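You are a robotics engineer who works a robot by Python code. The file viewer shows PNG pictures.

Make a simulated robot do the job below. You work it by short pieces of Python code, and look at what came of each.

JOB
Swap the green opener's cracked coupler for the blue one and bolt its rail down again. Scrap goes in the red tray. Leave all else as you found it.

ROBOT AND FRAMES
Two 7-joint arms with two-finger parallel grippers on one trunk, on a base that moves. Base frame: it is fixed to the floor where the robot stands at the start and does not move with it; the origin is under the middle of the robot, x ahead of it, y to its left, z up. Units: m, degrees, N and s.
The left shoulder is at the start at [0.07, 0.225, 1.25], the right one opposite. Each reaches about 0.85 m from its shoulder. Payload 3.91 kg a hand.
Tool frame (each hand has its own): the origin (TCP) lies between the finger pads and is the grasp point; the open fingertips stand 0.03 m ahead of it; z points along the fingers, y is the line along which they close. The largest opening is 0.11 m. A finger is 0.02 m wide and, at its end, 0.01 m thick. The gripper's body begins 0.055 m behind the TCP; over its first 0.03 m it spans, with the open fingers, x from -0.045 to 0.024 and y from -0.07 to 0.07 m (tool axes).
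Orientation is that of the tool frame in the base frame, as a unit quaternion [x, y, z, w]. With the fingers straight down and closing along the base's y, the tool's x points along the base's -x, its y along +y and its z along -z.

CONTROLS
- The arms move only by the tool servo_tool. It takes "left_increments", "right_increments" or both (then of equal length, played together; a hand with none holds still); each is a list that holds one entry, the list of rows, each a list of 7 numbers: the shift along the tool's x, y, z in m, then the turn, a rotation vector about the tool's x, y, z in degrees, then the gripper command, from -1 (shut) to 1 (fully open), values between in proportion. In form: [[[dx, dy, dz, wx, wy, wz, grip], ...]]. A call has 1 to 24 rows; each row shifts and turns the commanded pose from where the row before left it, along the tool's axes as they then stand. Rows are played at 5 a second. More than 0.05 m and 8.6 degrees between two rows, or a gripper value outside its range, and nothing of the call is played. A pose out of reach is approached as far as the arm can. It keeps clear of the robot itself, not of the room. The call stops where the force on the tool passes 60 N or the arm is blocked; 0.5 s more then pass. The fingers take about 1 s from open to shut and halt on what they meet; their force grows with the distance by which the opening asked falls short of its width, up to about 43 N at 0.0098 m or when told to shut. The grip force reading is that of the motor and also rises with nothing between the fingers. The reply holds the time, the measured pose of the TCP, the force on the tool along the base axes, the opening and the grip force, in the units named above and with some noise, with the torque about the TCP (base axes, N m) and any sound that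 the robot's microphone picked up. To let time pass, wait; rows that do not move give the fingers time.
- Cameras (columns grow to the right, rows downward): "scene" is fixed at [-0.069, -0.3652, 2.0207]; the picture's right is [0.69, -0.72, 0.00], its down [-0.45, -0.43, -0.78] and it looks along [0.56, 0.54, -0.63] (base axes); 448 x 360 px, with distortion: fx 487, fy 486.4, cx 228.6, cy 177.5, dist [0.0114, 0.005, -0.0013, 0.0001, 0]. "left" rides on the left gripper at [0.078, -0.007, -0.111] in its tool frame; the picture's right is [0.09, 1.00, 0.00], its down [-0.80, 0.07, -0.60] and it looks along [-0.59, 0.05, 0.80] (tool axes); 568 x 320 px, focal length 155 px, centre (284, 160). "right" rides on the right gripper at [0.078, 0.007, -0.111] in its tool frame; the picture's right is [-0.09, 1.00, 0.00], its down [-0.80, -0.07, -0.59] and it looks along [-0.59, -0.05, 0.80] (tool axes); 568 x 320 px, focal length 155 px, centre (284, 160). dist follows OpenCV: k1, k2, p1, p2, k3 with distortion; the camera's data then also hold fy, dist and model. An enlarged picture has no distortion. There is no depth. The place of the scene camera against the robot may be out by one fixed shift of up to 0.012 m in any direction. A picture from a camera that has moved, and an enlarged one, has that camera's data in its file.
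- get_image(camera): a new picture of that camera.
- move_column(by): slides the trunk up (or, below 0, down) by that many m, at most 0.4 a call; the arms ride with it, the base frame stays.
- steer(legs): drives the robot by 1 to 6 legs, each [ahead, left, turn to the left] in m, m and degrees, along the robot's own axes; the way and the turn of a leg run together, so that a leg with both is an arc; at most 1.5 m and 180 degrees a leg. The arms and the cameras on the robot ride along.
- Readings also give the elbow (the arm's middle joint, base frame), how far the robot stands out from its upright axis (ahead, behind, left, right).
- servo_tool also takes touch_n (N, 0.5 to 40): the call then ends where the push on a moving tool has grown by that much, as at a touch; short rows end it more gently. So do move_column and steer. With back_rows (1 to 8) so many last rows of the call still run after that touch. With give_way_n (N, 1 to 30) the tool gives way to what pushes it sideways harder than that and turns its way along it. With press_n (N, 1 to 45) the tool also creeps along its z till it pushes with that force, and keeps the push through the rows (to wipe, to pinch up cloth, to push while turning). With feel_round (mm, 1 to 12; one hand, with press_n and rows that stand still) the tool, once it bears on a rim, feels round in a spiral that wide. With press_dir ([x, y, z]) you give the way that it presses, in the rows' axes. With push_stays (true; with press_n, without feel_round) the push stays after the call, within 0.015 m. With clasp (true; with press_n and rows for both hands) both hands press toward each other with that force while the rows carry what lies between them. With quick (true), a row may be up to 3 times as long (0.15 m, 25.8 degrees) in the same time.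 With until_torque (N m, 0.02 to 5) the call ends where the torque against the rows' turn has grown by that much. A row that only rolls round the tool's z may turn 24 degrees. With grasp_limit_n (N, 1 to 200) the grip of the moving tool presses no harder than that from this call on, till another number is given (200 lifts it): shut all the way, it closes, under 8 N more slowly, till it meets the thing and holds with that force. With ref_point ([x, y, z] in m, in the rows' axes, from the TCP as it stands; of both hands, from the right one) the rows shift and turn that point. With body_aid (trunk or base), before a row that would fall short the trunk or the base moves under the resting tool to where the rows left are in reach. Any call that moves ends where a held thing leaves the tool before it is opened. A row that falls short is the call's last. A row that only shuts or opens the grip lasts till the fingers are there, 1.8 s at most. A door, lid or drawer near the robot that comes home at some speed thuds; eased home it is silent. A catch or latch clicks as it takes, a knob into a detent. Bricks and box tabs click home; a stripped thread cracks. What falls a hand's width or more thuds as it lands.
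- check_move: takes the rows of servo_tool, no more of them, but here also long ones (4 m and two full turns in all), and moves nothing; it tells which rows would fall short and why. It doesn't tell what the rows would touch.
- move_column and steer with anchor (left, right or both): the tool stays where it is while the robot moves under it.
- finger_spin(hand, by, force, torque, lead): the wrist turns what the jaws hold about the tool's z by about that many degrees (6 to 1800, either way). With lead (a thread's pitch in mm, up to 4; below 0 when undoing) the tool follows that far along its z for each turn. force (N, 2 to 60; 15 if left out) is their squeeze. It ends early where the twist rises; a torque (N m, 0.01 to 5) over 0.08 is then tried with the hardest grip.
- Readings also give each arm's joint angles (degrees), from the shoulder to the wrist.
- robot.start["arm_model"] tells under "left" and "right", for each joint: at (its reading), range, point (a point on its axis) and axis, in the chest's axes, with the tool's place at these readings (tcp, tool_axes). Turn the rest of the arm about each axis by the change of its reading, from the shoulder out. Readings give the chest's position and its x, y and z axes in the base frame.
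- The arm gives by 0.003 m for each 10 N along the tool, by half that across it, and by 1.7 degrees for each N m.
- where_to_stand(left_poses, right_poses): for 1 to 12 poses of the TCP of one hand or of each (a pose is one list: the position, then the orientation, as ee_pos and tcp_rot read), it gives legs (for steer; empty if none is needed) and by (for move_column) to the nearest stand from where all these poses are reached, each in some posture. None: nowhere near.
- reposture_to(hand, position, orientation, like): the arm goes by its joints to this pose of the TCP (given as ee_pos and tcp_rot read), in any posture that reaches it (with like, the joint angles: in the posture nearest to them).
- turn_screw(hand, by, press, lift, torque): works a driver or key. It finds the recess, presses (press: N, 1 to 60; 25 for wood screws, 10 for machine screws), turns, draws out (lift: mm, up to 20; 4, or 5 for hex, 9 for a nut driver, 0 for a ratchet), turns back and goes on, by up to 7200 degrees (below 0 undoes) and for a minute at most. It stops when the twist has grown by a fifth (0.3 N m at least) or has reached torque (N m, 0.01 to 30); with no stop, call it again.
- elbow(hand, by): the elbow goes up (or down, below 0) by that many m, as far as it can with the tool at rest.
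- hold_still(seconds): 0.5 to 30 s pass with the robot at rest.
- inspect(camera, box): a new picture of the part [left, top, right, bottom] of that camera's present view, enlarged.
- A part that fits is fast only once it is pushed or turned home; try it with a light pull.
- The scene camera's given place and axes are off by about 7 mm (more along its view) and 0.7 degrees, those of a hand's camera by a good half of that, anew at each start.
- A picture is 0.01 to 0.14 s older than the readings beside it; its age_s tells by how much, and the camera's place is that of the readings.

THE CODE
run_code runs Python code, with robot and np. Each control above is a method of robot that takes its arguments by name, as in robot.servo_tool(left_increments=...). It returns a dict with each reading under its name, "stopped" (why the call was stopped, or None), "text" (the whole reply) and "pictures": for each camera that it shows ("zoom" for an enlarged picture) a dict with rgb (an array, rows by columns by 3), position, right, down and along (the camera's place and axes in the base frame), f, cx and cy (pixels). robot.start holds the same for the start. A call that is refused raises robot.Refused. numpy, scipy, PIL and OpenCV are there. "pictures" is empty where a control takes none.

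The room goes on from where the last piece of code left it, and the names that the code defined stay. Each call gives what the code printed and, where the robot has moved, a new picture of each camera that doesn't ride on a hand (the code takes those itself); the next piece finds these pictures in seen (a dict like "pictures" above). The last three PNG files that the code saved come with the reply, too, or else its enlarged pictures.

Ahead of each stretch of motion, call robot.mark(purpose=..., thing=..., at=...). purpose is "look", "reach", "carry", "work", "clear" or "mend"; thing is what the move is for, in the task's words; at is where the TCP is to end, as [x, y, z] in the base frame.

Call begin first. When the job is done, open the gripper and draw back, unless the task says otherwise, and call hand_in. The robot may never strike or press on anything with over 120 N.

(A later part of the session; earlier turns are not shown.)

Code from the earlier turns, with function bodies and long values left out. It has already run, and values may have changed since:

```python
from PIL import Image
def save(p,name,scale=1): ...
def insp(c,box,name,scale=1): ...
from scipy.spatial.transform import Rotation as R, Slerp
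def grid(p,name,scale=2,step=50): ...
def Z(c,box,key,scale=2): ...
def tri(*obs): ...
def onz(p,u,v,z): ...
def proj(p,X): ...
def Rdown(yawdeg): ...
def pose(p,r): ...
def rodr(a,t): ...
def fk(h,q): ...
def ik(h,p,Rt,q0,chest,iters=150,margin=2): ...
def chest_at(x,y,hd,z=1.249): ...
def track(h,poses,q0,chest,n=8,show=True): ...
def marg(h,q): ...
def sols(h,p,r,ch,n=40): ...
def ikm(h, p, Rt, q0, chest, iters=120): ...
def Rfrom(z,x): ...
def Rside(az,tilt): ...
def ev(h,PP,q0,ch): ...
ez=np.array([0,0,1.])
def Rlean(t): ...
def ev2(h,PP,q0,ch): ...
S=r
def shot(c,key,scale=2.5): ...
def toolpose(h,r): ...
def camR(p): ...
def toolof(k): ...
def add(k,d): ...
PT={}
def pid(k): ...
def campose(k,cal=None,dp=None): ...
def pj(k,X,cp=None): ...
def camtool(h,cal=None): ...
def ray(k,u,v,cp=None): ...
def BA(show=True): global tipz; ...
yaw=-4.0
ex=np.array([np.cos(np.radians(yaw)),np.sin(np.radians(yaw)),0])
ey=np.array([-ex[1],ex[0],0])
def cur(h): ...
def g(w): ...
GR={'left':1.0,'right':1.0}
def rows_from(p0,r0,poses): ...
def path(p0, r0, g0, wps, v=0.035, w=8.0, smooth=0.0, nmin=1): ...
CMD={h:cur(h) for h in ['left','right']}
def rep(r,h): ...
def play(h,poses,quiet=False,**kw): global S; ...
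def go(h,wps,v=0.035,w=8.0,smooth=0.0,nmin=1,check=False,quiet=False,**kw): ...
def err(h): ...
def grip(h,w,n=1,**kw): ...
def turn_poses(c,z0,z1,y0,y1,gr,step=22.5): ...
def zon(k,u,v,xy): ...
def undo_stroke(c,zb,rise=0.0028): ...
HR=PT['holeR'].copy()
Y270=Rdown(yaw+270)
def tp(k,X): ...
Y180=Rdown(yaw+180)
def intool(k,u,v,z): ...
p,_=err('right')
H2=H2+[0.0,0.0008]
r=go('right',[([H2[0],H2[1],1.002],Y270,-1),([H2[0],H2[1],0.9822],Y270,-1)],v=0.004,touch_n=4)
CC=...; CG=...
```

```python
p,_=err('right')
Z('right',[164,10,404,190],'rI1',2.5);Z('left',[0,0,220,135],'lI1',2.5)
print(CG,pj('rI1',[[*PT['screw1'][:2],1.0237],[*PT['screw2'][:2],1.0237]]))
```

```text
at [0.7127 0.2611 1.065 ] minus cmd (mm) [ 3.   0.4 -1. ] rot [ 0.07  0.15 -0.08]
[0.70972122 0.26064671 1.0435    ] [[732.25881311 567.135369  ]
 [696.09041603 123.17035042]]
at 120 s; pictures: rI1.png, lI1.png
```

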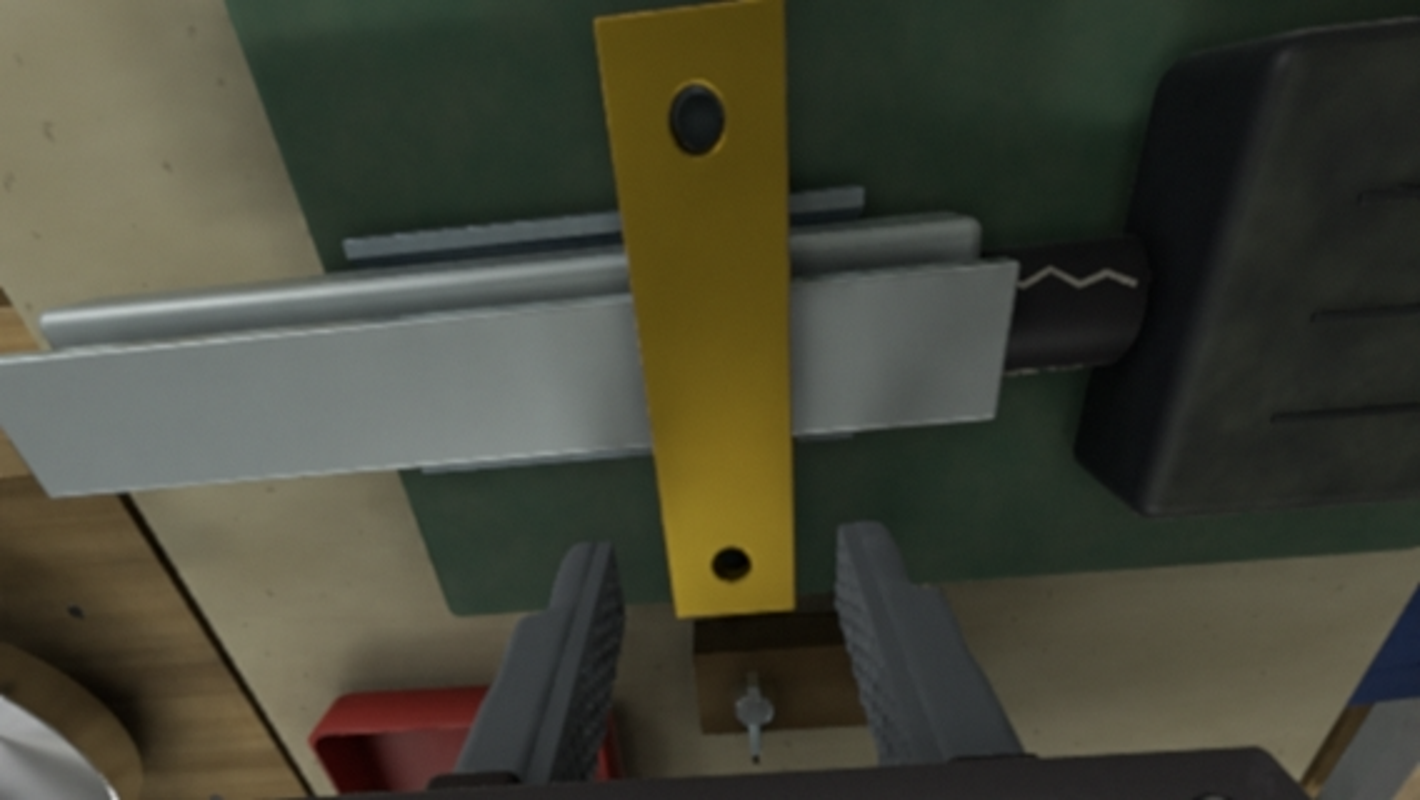

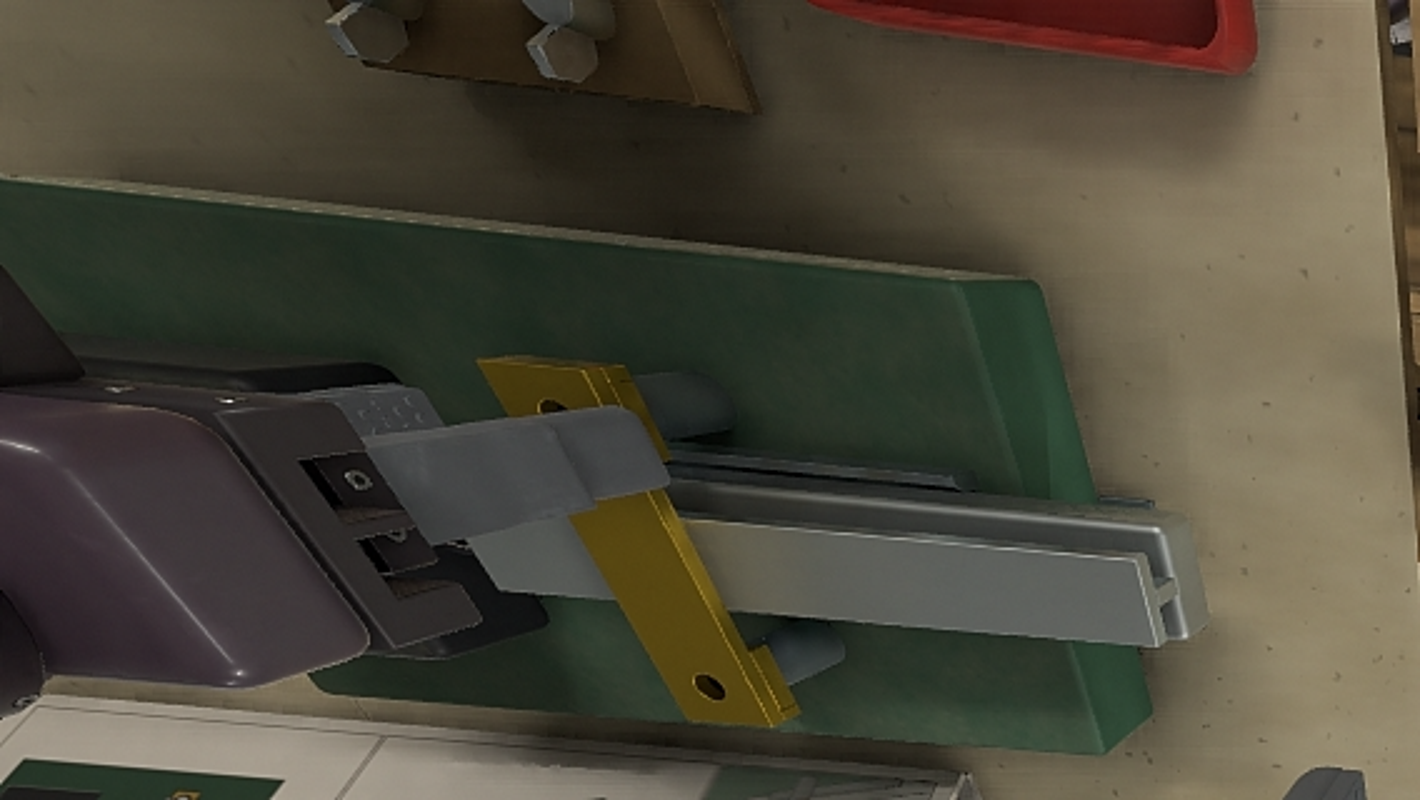

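```python
def meas(h):
    p,r=cur(h);return (p+np.array(S[h+'_ee_pos']))/2,r
import re
def play(h,poses,quiet=False,**kw):
    global S
    allp=[(CMD[h][0],CMD[h][1],GR[h])]+list(poses)
    rows=rows_from(*CMD[h],poses);nc=int(np.ceil(len(rows)/24));per=int(np.ceil(len(rows)/nc))
    for i in range(0,len(rows),per):
        S=robot.servo_tool(**{h+'_increments':[rows[i:i+per]]},**kw)
        last=poses[min(i+per,len(rows))-1];CMD[h]=(last[0],last[1]);GR[h]=last[2]
        if S['stopped']:
            p,r=meas(h);best=None
            m=re.search(r'row (\d+)',S['stopped']);j1=i+int(m.group(1)) if m else min(i+per,len(rows))
            for j in range(max(i,j1-4),j1):
                a,b=allp[j],allp[j+1];sl=Slerp([0,1],R.concatenate([a[1],b[1]]))
                for s in np.linspace(0,1,41):
                    pp=a[0]+(b[0]-a[0])*s;rr=sl(s);c=np.linalg.norm(pp-p)**2+(0.3*(rr*r.inv()).magnitude())**2
                    if best is None or c<best[0]:best=(c,pp,rr)
            CMD[h]=(best[1],best[2]);GR[h]=allp[j1][2];break
    if not quiet or S['stopped']:rep(S,h)
    return S
def rep(r,h):
    print('t %.1f'%r['time'],h,'pos',r[h+'_ee_pos'],'cmd',CMD[h][0].round(4),'F',r[h+'_ft_force'],'M',r[h+'_moment'],'open',r[h+'_opening'],'gf',r[h+'_grip_force'],'q',r[h+'_joint angles'])
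    for l in r['text'].split('\n'):
        if l.split(':')[0] not in robot.start and 'joints allow' not in l and not l.startswith({'left':'right','right':'left'}[h]+'_mean'): print('    >',l)
CMD['right']=(CMD['right'][0]+[0.0012,0.0004,0],CMD['right'][1])
go('right',[(CG,Y180,g(0.042))],v=0.012)
grip('right',0,3);err('right')
Z('right',[164,10,404,190],'rJ1',2.5);Z('left',[50,52,170,128],'lJ1',2.5)
```

```text
t 120.9 right pos [0.7072, 0.2615, 1.0441] cmd [0.7097 0.2606 1.0435] F [-0.1, 0.7, 0.3] M [-0.03, 0.05, -0.01] open 0.0421 gf 0.1 q [119.2, 8.6, -115.1, 93.9, -67.5, 27.1, -5.5]
t 122.1 right pos [0.7083, 0.2596, 1.0432] cmd [0.7097 0.2606 1.0435] F [0.7, 0.5, -0.5] M [0.01, 0.04, 0.03] open 0.0296 gf 43.4 q [119.1, 8.5, -115.2, 93.6, -67.6, 27.3, -5.8]
    > right_mean force: [0.32, 0.27, 0.05]
   at [0.7097 0.2617 1.043 ] minus cmd (mm) [-0.1  1.1 -0.5] rot [ 0.06  0.01 -0.04]
at 122 s; pictures: scene, rJ1.png, lJ1.png
```

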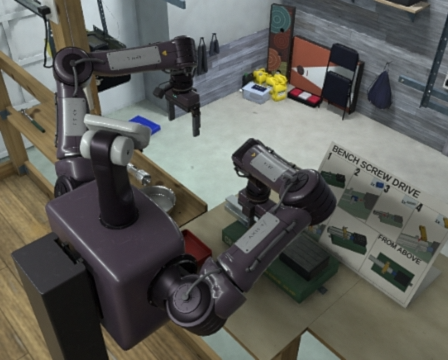

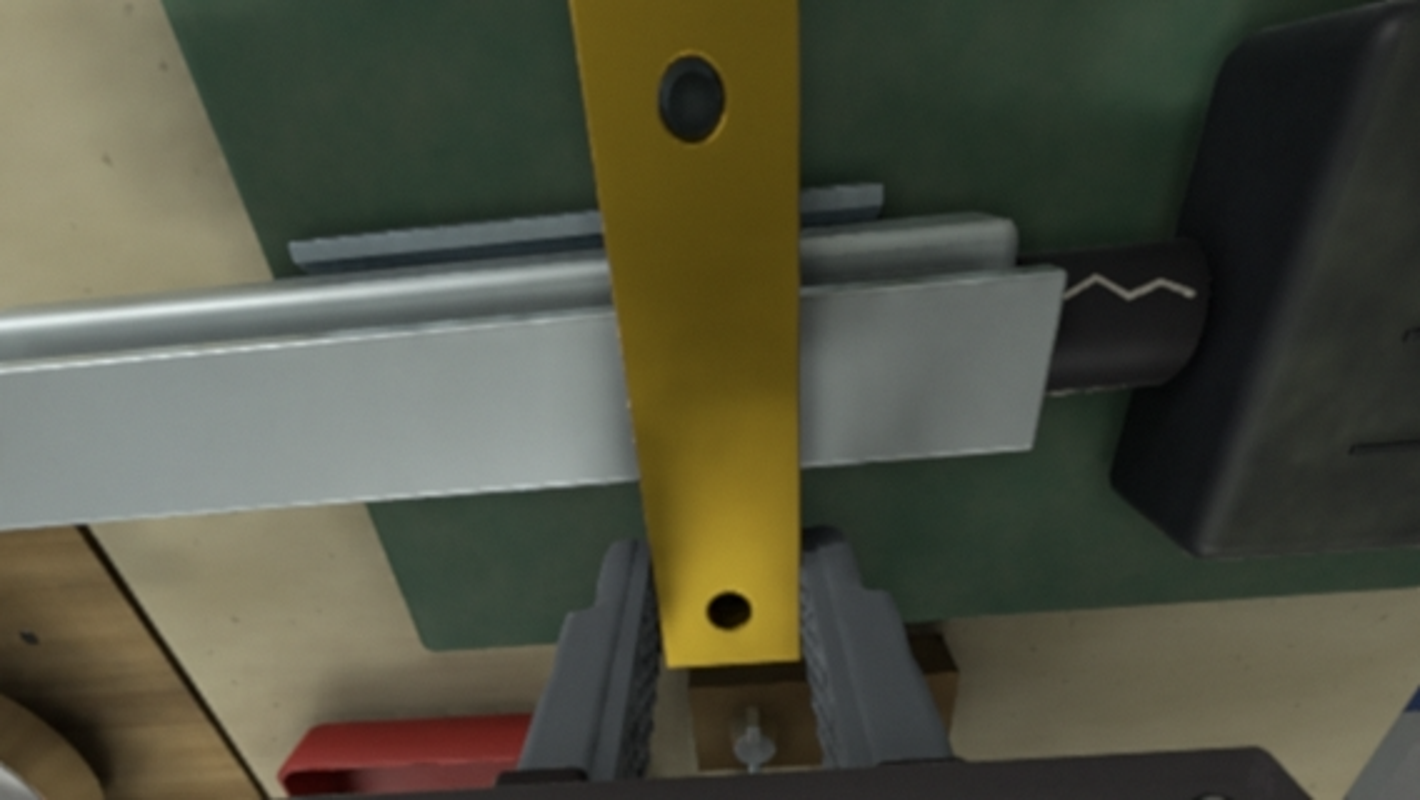

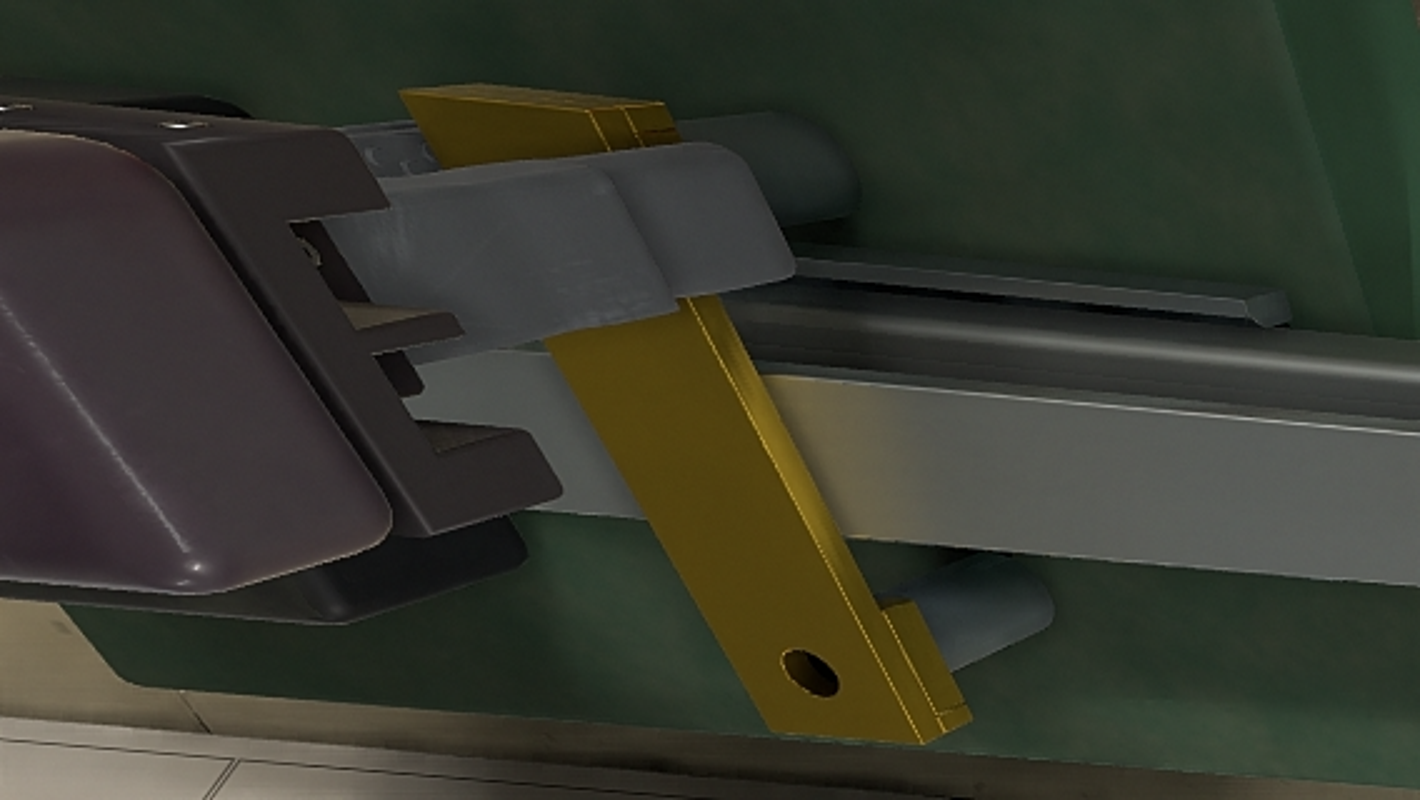

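```python
CT=np.array([0.545,0.135,0.9545])
robot.mark(purpose='carry',thing='yellow rail clamp to the table',at=[float(x) for x in CT])
r=go('right',[(CG+[0,0,0.012],Y180,-1)],v=0.005,touch_n=10)
if not r['stopped']:
    wp=[(CG+[0,0,0.03],Y180,-1),([0.56,0.147,1.06],Y180,-1),([CT[0],CT[1],1.02],Y180,-1),([CT[0],CT[1],0.964],Y180,-1,2.5)]
    go('right',wp,v=0.03,smooth=0.7,check=True)
    go('right',wp,v=0.03,smooth=0.7)
    r=go('right',[(CT-[0,0,0.003],Y180,-1)],v=0.002,touch_n=3)
```

```text
t 123.3 right pos [0.7086, 0.2612, 1.0549] cmd [0.7097 0.2606 1.0555] F [0.7, -0.5, -2.1] M [-0.03, 0.08, 0.02] open 0.0296 gf 43.0 q [120.3, 8.7, -114.5, 93.4, -68.6, 28.6, -6.2]
12 every row is in reach
t 126.8 right pos [0.5433, 0.1351, 0.9639] cmd [0.545 0.135 0.964] F [-0.2, 0.6, -1.8] M [0.02, 0.07, 0.01] open 0.0296 gf 42.7 q [115.6, 37.8, -121.6, 136.7, -65.2, 3.0, 4.2]
t 128.7 right pos [0.5429, 0.1354, 0.9557] cmd [0.545  0.135  0.9553] F [1.6, 0.2, -2.1] M [0.02, 0.02, 0.02] open 0.0296 gf 43.1 q [114.3, 37.5, -122.3, 136.3, -64.7, 1.4, 3.8]
    > stopped in row 7 (right hand): the force on the tool changed by as much as was asked; the commanded pose now lies on the row's line, as far along as the tool got
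at 129 s; pictures: scene
```

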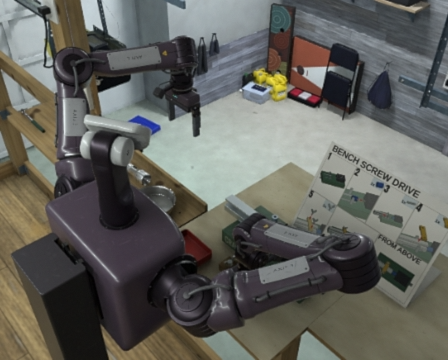

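```python
err('right')
Z('right',[164,10,404,190],'rK1',2.5);Z('left',[50,52,215,135],'lK1',2.5);Z('scene',[205,190,325,300],'sK',3)
print(CC)
```

```text
at [0.5444 0.1358 0.9549] minus cmd (mm) [-0.6  0.8 -0.4] rot [ 0.09  0.   -0.02]
[0.74962378 0.25785645 1.0355814 ]
at 129 s; pictures: rK1.png, lK1.png, sK.png
```

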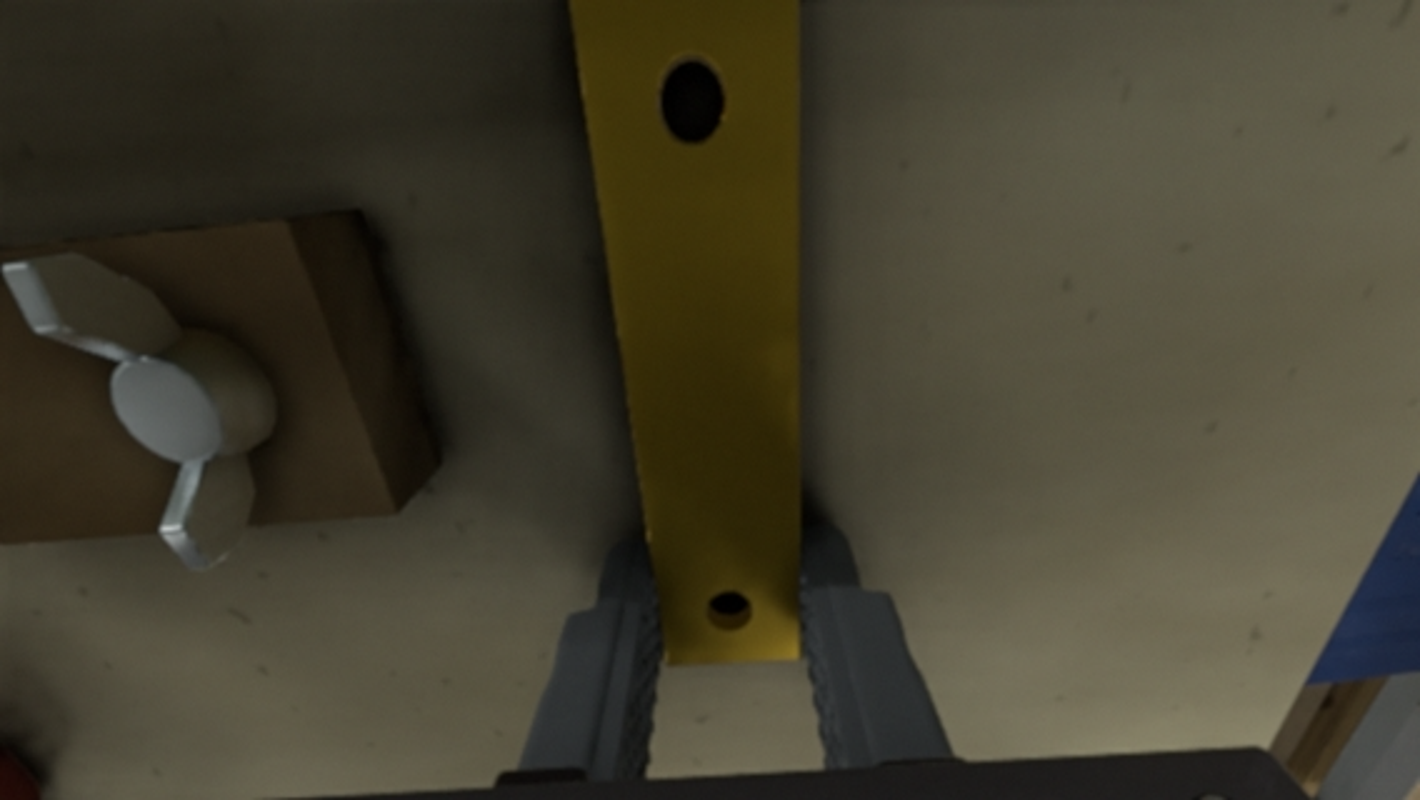

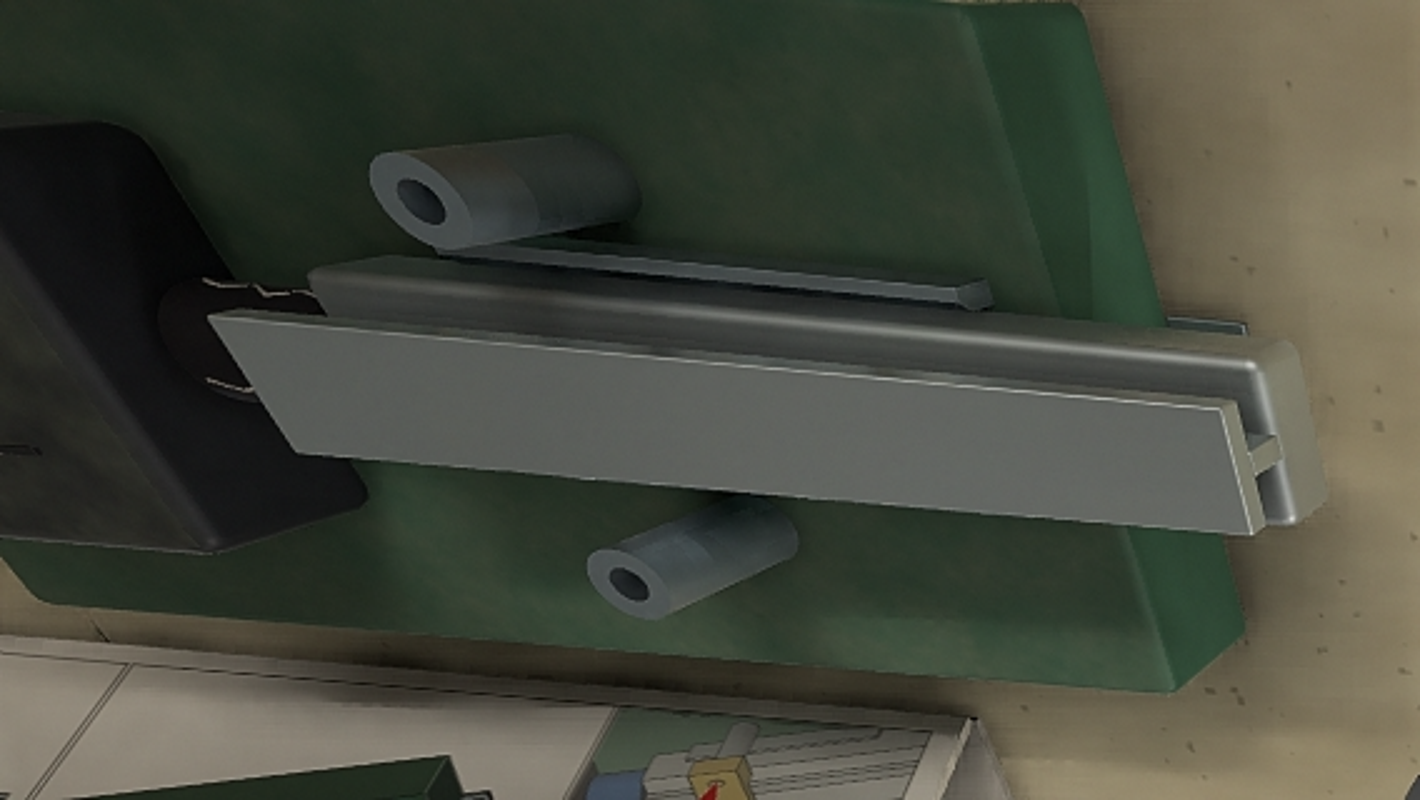

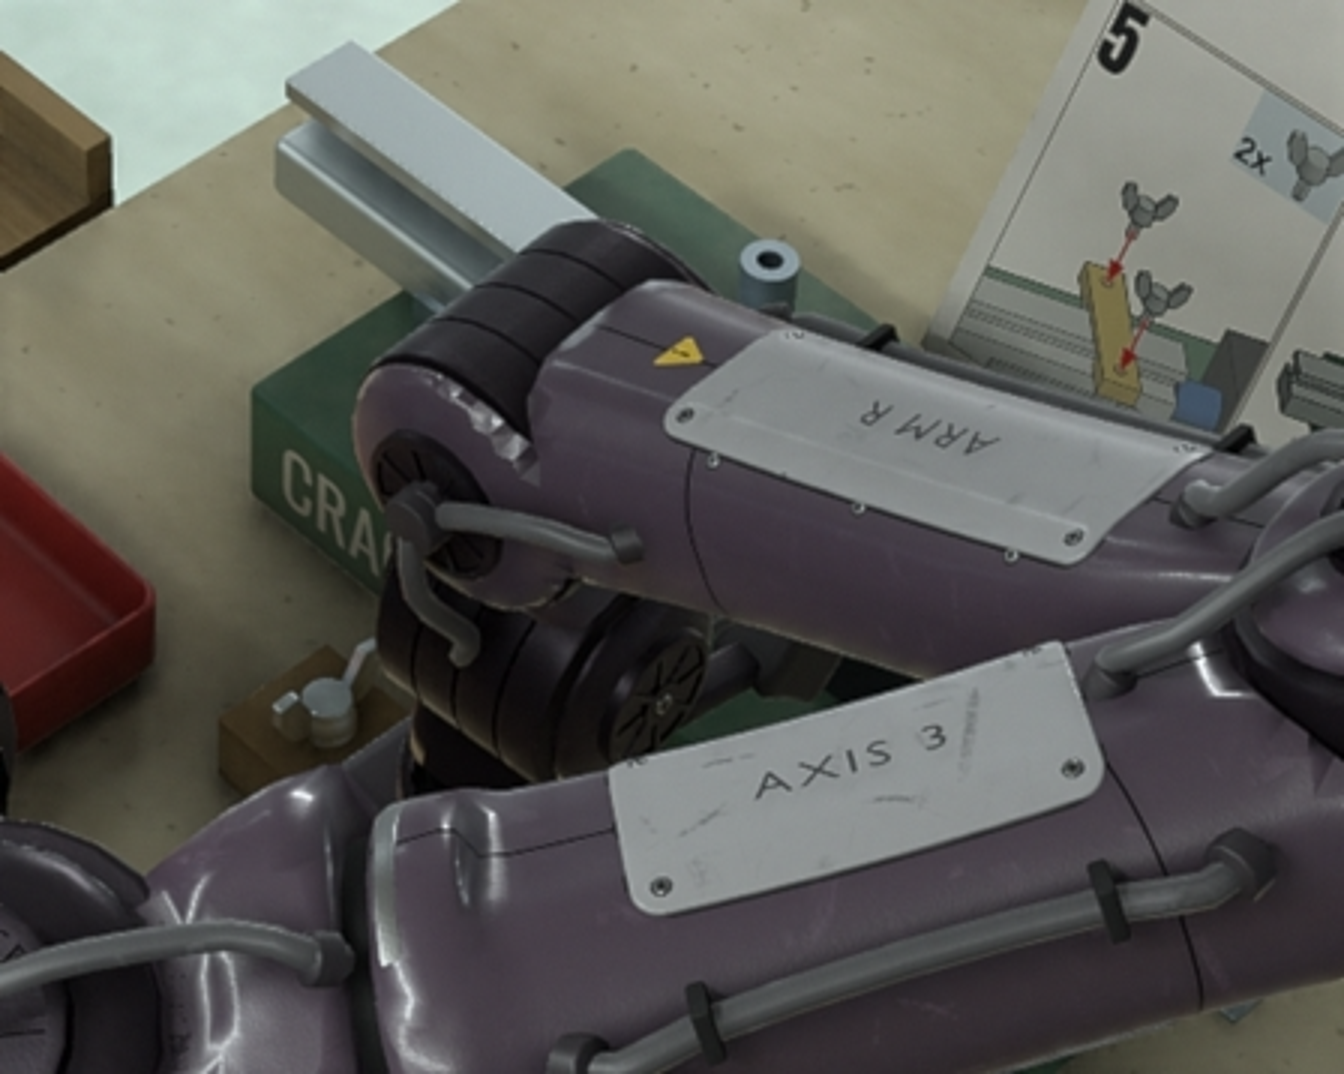

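```python
shot('right','rK')
def W(x,y,z): return CC*[1,1,0]+x*ex+y*ey+z*ez
def Lc(p): p=np.asarray(p)-CC*[1,1,0];return np.array([p@ex,p@ey,p[2]]).round(4)
for n in PT: print(n,Lc(PT[n]))
print('crack',Lc(tri(('rF1',1208,340),('rJ1',1095,275),('rA1',386,505))[0]),tri(('rF1',1208,340),('rJ1',1095,275),('rA1',386,505)))
print('motor corner top near',Lc(tri(('rJ1',1203,553),('rA1',232,228),('rB1',50,392))[0]))
for lean in [20,25,30]:
    RL=Rlean(lean);G=W(0,0.135,0.985)-0.017*RL.apply([0,0,1])
    print(lean,G)
    go('left',[(G-0.06*RL.apply([0,0,1]),RL,g(0.065)),(G,RL,g(0.065)),(G+0.075*ey,RL,g(0.065))],check=True)
im=Image.open('rA.png');im.save('rA_.png')
```

```text
holeL [-0.1447 -0.0022  0.9479]
holeR [-0.1447 -0.0582  0.9482]
blk_top_nearL [-0.1663  0.0194  0.9466]
blk_top_nearR [-0.1662 -0.08    0.9471]
blk_top_farL [-0.1227  0.0194  0.9475]
blk_bot_nearR [-0.166  -0.0797  0.9231]
blk_bot_nearL [-0.1662  0.0193  0.9233]
base_top_nearL [-0.0828  0.0984  0.9694]
base_bot_nearL [-0.0828  0.0987  0.9235]
screw1 [-0.042  -0.0001  1.0356]
clamp_top_nearL [-0.0557  0.0147  1.0237]
clamp_top_nearR [-0.0555 -0.0149  1.0237]
rail_top_nearL [-0.0143  0.1595  1.0172]
rail_top_farL [0.0144 0.1591 1.0179]
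rail_top_nearR [-0.0144 -0.0595  1.0172]
rail_top_farR [ 0.0151 -0.0595  1.0172]
w1L [-0.0418  0.0163  1.0462]
w1R [-0.0419 -0.0163  1.0462]
w2R [ 0.0422 -0.0161  1.0459]
screw2 [0.042  0.0001 1.0356]
w2L [0.0418 0.0167 1.0461]
clamp_top_farL [0.0555 0.0151 1.0236]
crack [ 0.0095 -0.0747  0.9967] (array([0.7539, 0.1827, 0.9967]), [0.0008, 0.0012, 0.0008])
motor corner top near [-0.0427 -0.1     1.0152]
20 [0.7594465  0.39832777 1.00097477]
17 every row is in reach
25 [0.75954207 0.3996946  1.00040723]
17 every row is in reach
30 [0.75963384 0.40100689 0.99972243]
17 every row is in reach
at 129 s; pictures: scene, rK.png, rA_.png
```

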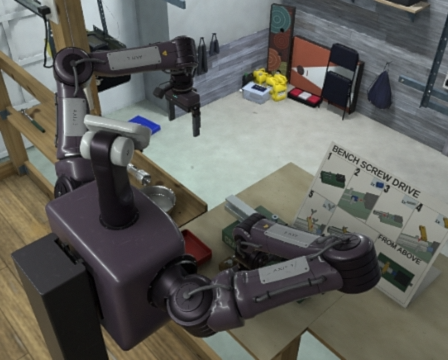

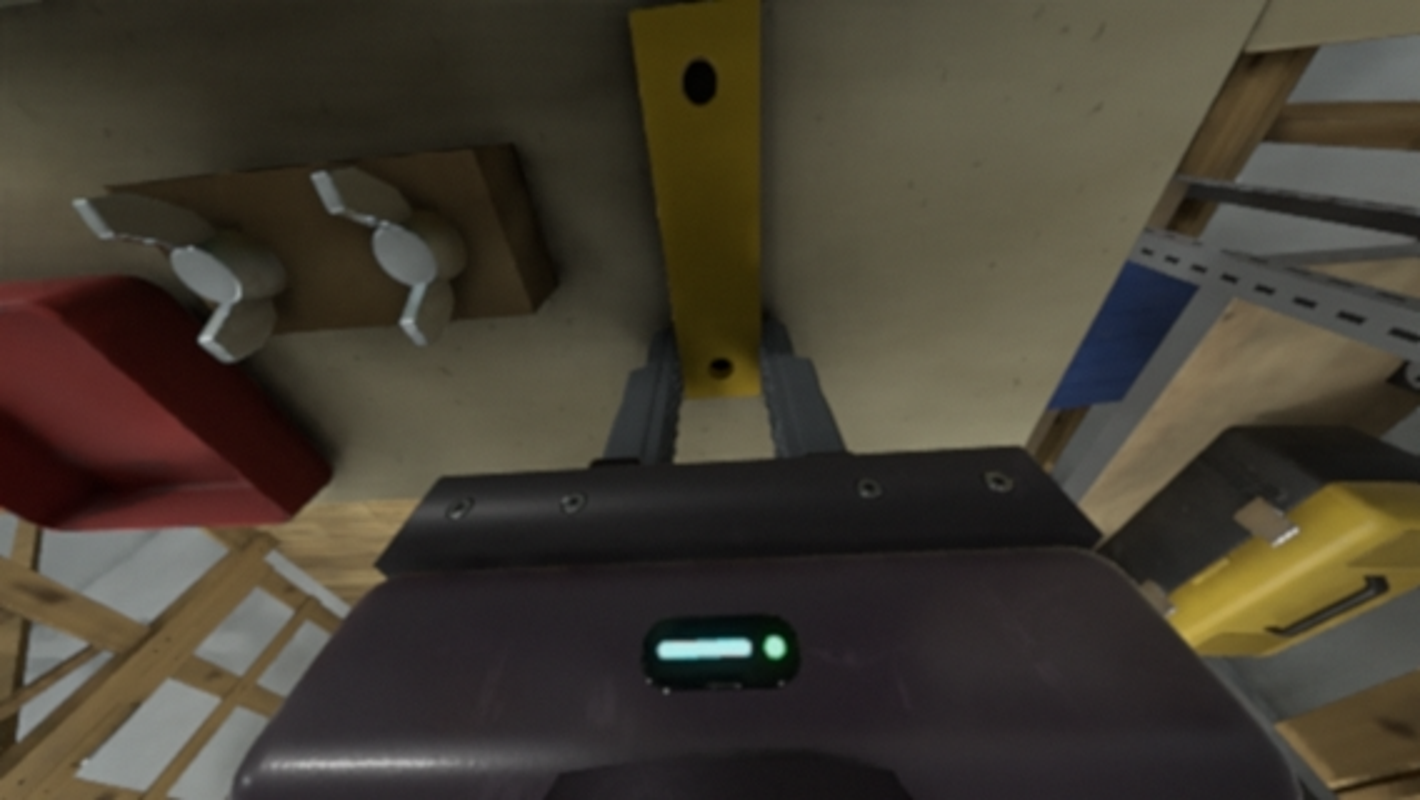

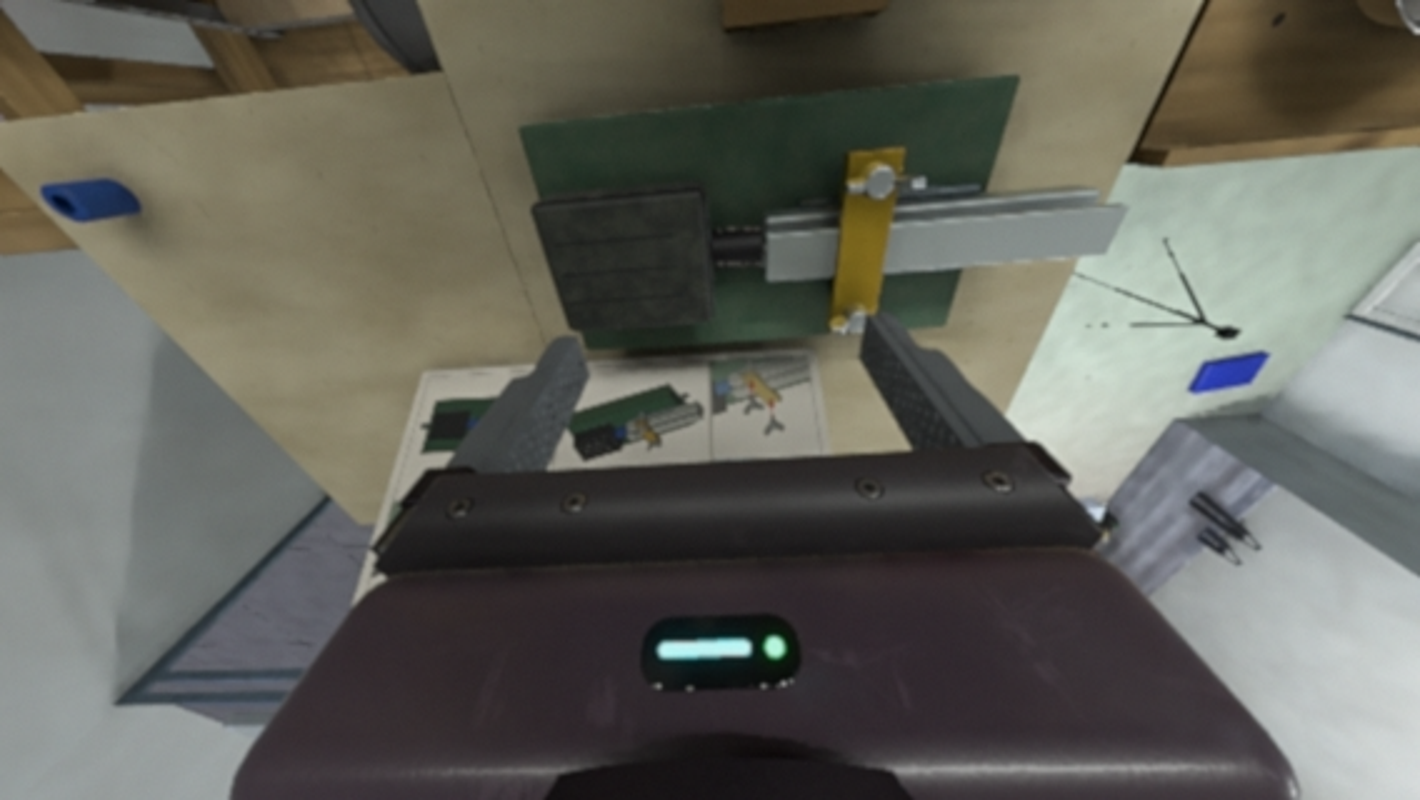

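```python
def play2(pl,pr,**kw):
    global S
    n=max(len(pl),len(pr));pl=list(pl)+[pl[-1]]*(n-len(pl));pr=list(pr)+[pr[-1]]*(n-len(pr))
    rl=rows_from(*CMD['left'],pl);rr=rows_from(*CMD['right'],pr);nc=int(np.ceil(n/24));per=int(np.ceil(n/nc))
    for i in range(0,n,per):
        S=robot.servo_tool(left_increments=[rl[i:i+per]],right_increments=[rr[i:i+per]],**kw)
        for h,pp in [('left',pl),('right',pr)]:
            l=pp[min(i+per,n)-1];CMD[h]=(l[0],l[1]);GR[h]=l[2]
            if S['stopped']:CMD[h]=meas(h)
        if S['stopped']:break
    rep(S,'left');rep(S,'right');return S
CT=CMD['right'][0].copy()
CMD['left']=(np.array([0.7492,0.6012,1.228]),CMD['left'][1])
RL=Rlean(30);zl=RL.apply([0,0,1]);GL=W(0,0.135,0.985)-0.017*zl
RC=Rlean(25);zc=RC.apply([0,0,1]);GC=W(0,-0.076,0.9875)-0.020*zc
robot.mark(purpose='clear',thing='yellow rail clamp',at=[float(CT[0]),float(CT[1]),1.0])
grip('right',0.044)
robot.mark(purpose='reach',thing='rail (left hand); the right hand goes over the cracked coupler',at=[float(x) for x in GL])
pr=path(*CMD['right'],GR['right'],[(CT+[0,0,0.04],Y180,g(0.044),2),([0.60,0.15,1.07],Rdown(yaw+205),g(0.044)),(GC+[0,0,0.062],RC,g(0.044))],smooth=0.8)
pl=path(*CMD['left'],GR['left'],[(GL-0.075*zl,RL,g(0.064)),(GL-0.05*zl,RL,g(0.064),1.5)],smooth=0.8)
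print(len(pl),len(pr))
play2(pl,pr)
```

```text
t 129.7 right pos [0.5429, 0.1356, 0.9557] cmd [0.545  0.135  0.9553] F [0.2, -0.4, -0.1] M [-0.04, 0.04, 0.02] open 0.0446 gf 0.0 q [114.3, 37.4, -122.2, 136.2, -64.7, 1.5, 3.8]
    > right_mean force: [-0.02, -0.24, 0.22]
15 15
t 133.8 left pos [0.7601, 0.4243, 1.0444] cmd [0.7614 0.4259 1.043 ] F [0.3, -0.6, -0.6] M [0.01, -0.01, 0.01] open 0.0644 gf 0.0 q [-46.4, 137.4, 32.7, 103.5, -28.6, 39.4, 68.1]
t 133.8 right pos [0.7436, 0.1908, 1.0671] cmd [0.7449 0.1905 1.0676] F [0.6, -0.1, 0.7] M [-0.01, -0.01, 0.0] open 0.0446 gf 0.0 q [130.4, -12.4, -138.1, 80.9, -72.0, 45.0, -106.5]
at 134 s; pictures: scene
```

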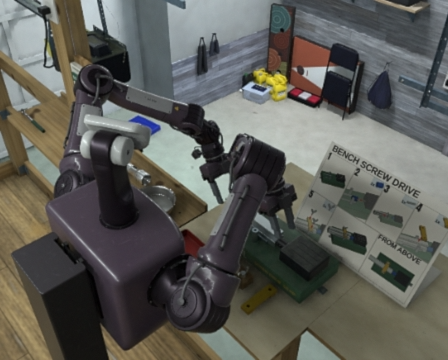

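```python
err('left');err('right')
Z('left',[204,90,364,190],'lL1',2.5);Z('right',[204,70,364,170],'rL1',2.5);Z('scene',[195,170,295,260],'sL',3)
print([pj('lL1',PT[n]).round() for n in ['rail_top_nearL','rail_top_farL']])
print([pj('rL1',PT[n]).round() for n in ['rail_top_nearR','rail_top_farR']])
```

```text
at [0.7597 0.4253 1.0446] minus cmd (mm) [-1.7 -0.7  1.6] rot [ 0.14 -0.06  0.01]
   at [0.7436 0.1909 1.0672] minus cmd (mm) [-1.3  0.4 -0.4] rot [ 0.19 -0.01 -0.29]
[array([621., 379.]), array([842., 402.])]
[array([614., 302.]), array([863., 280.])]
at 134 s; pictures: lL1.png, rL1.png, sL.png
```

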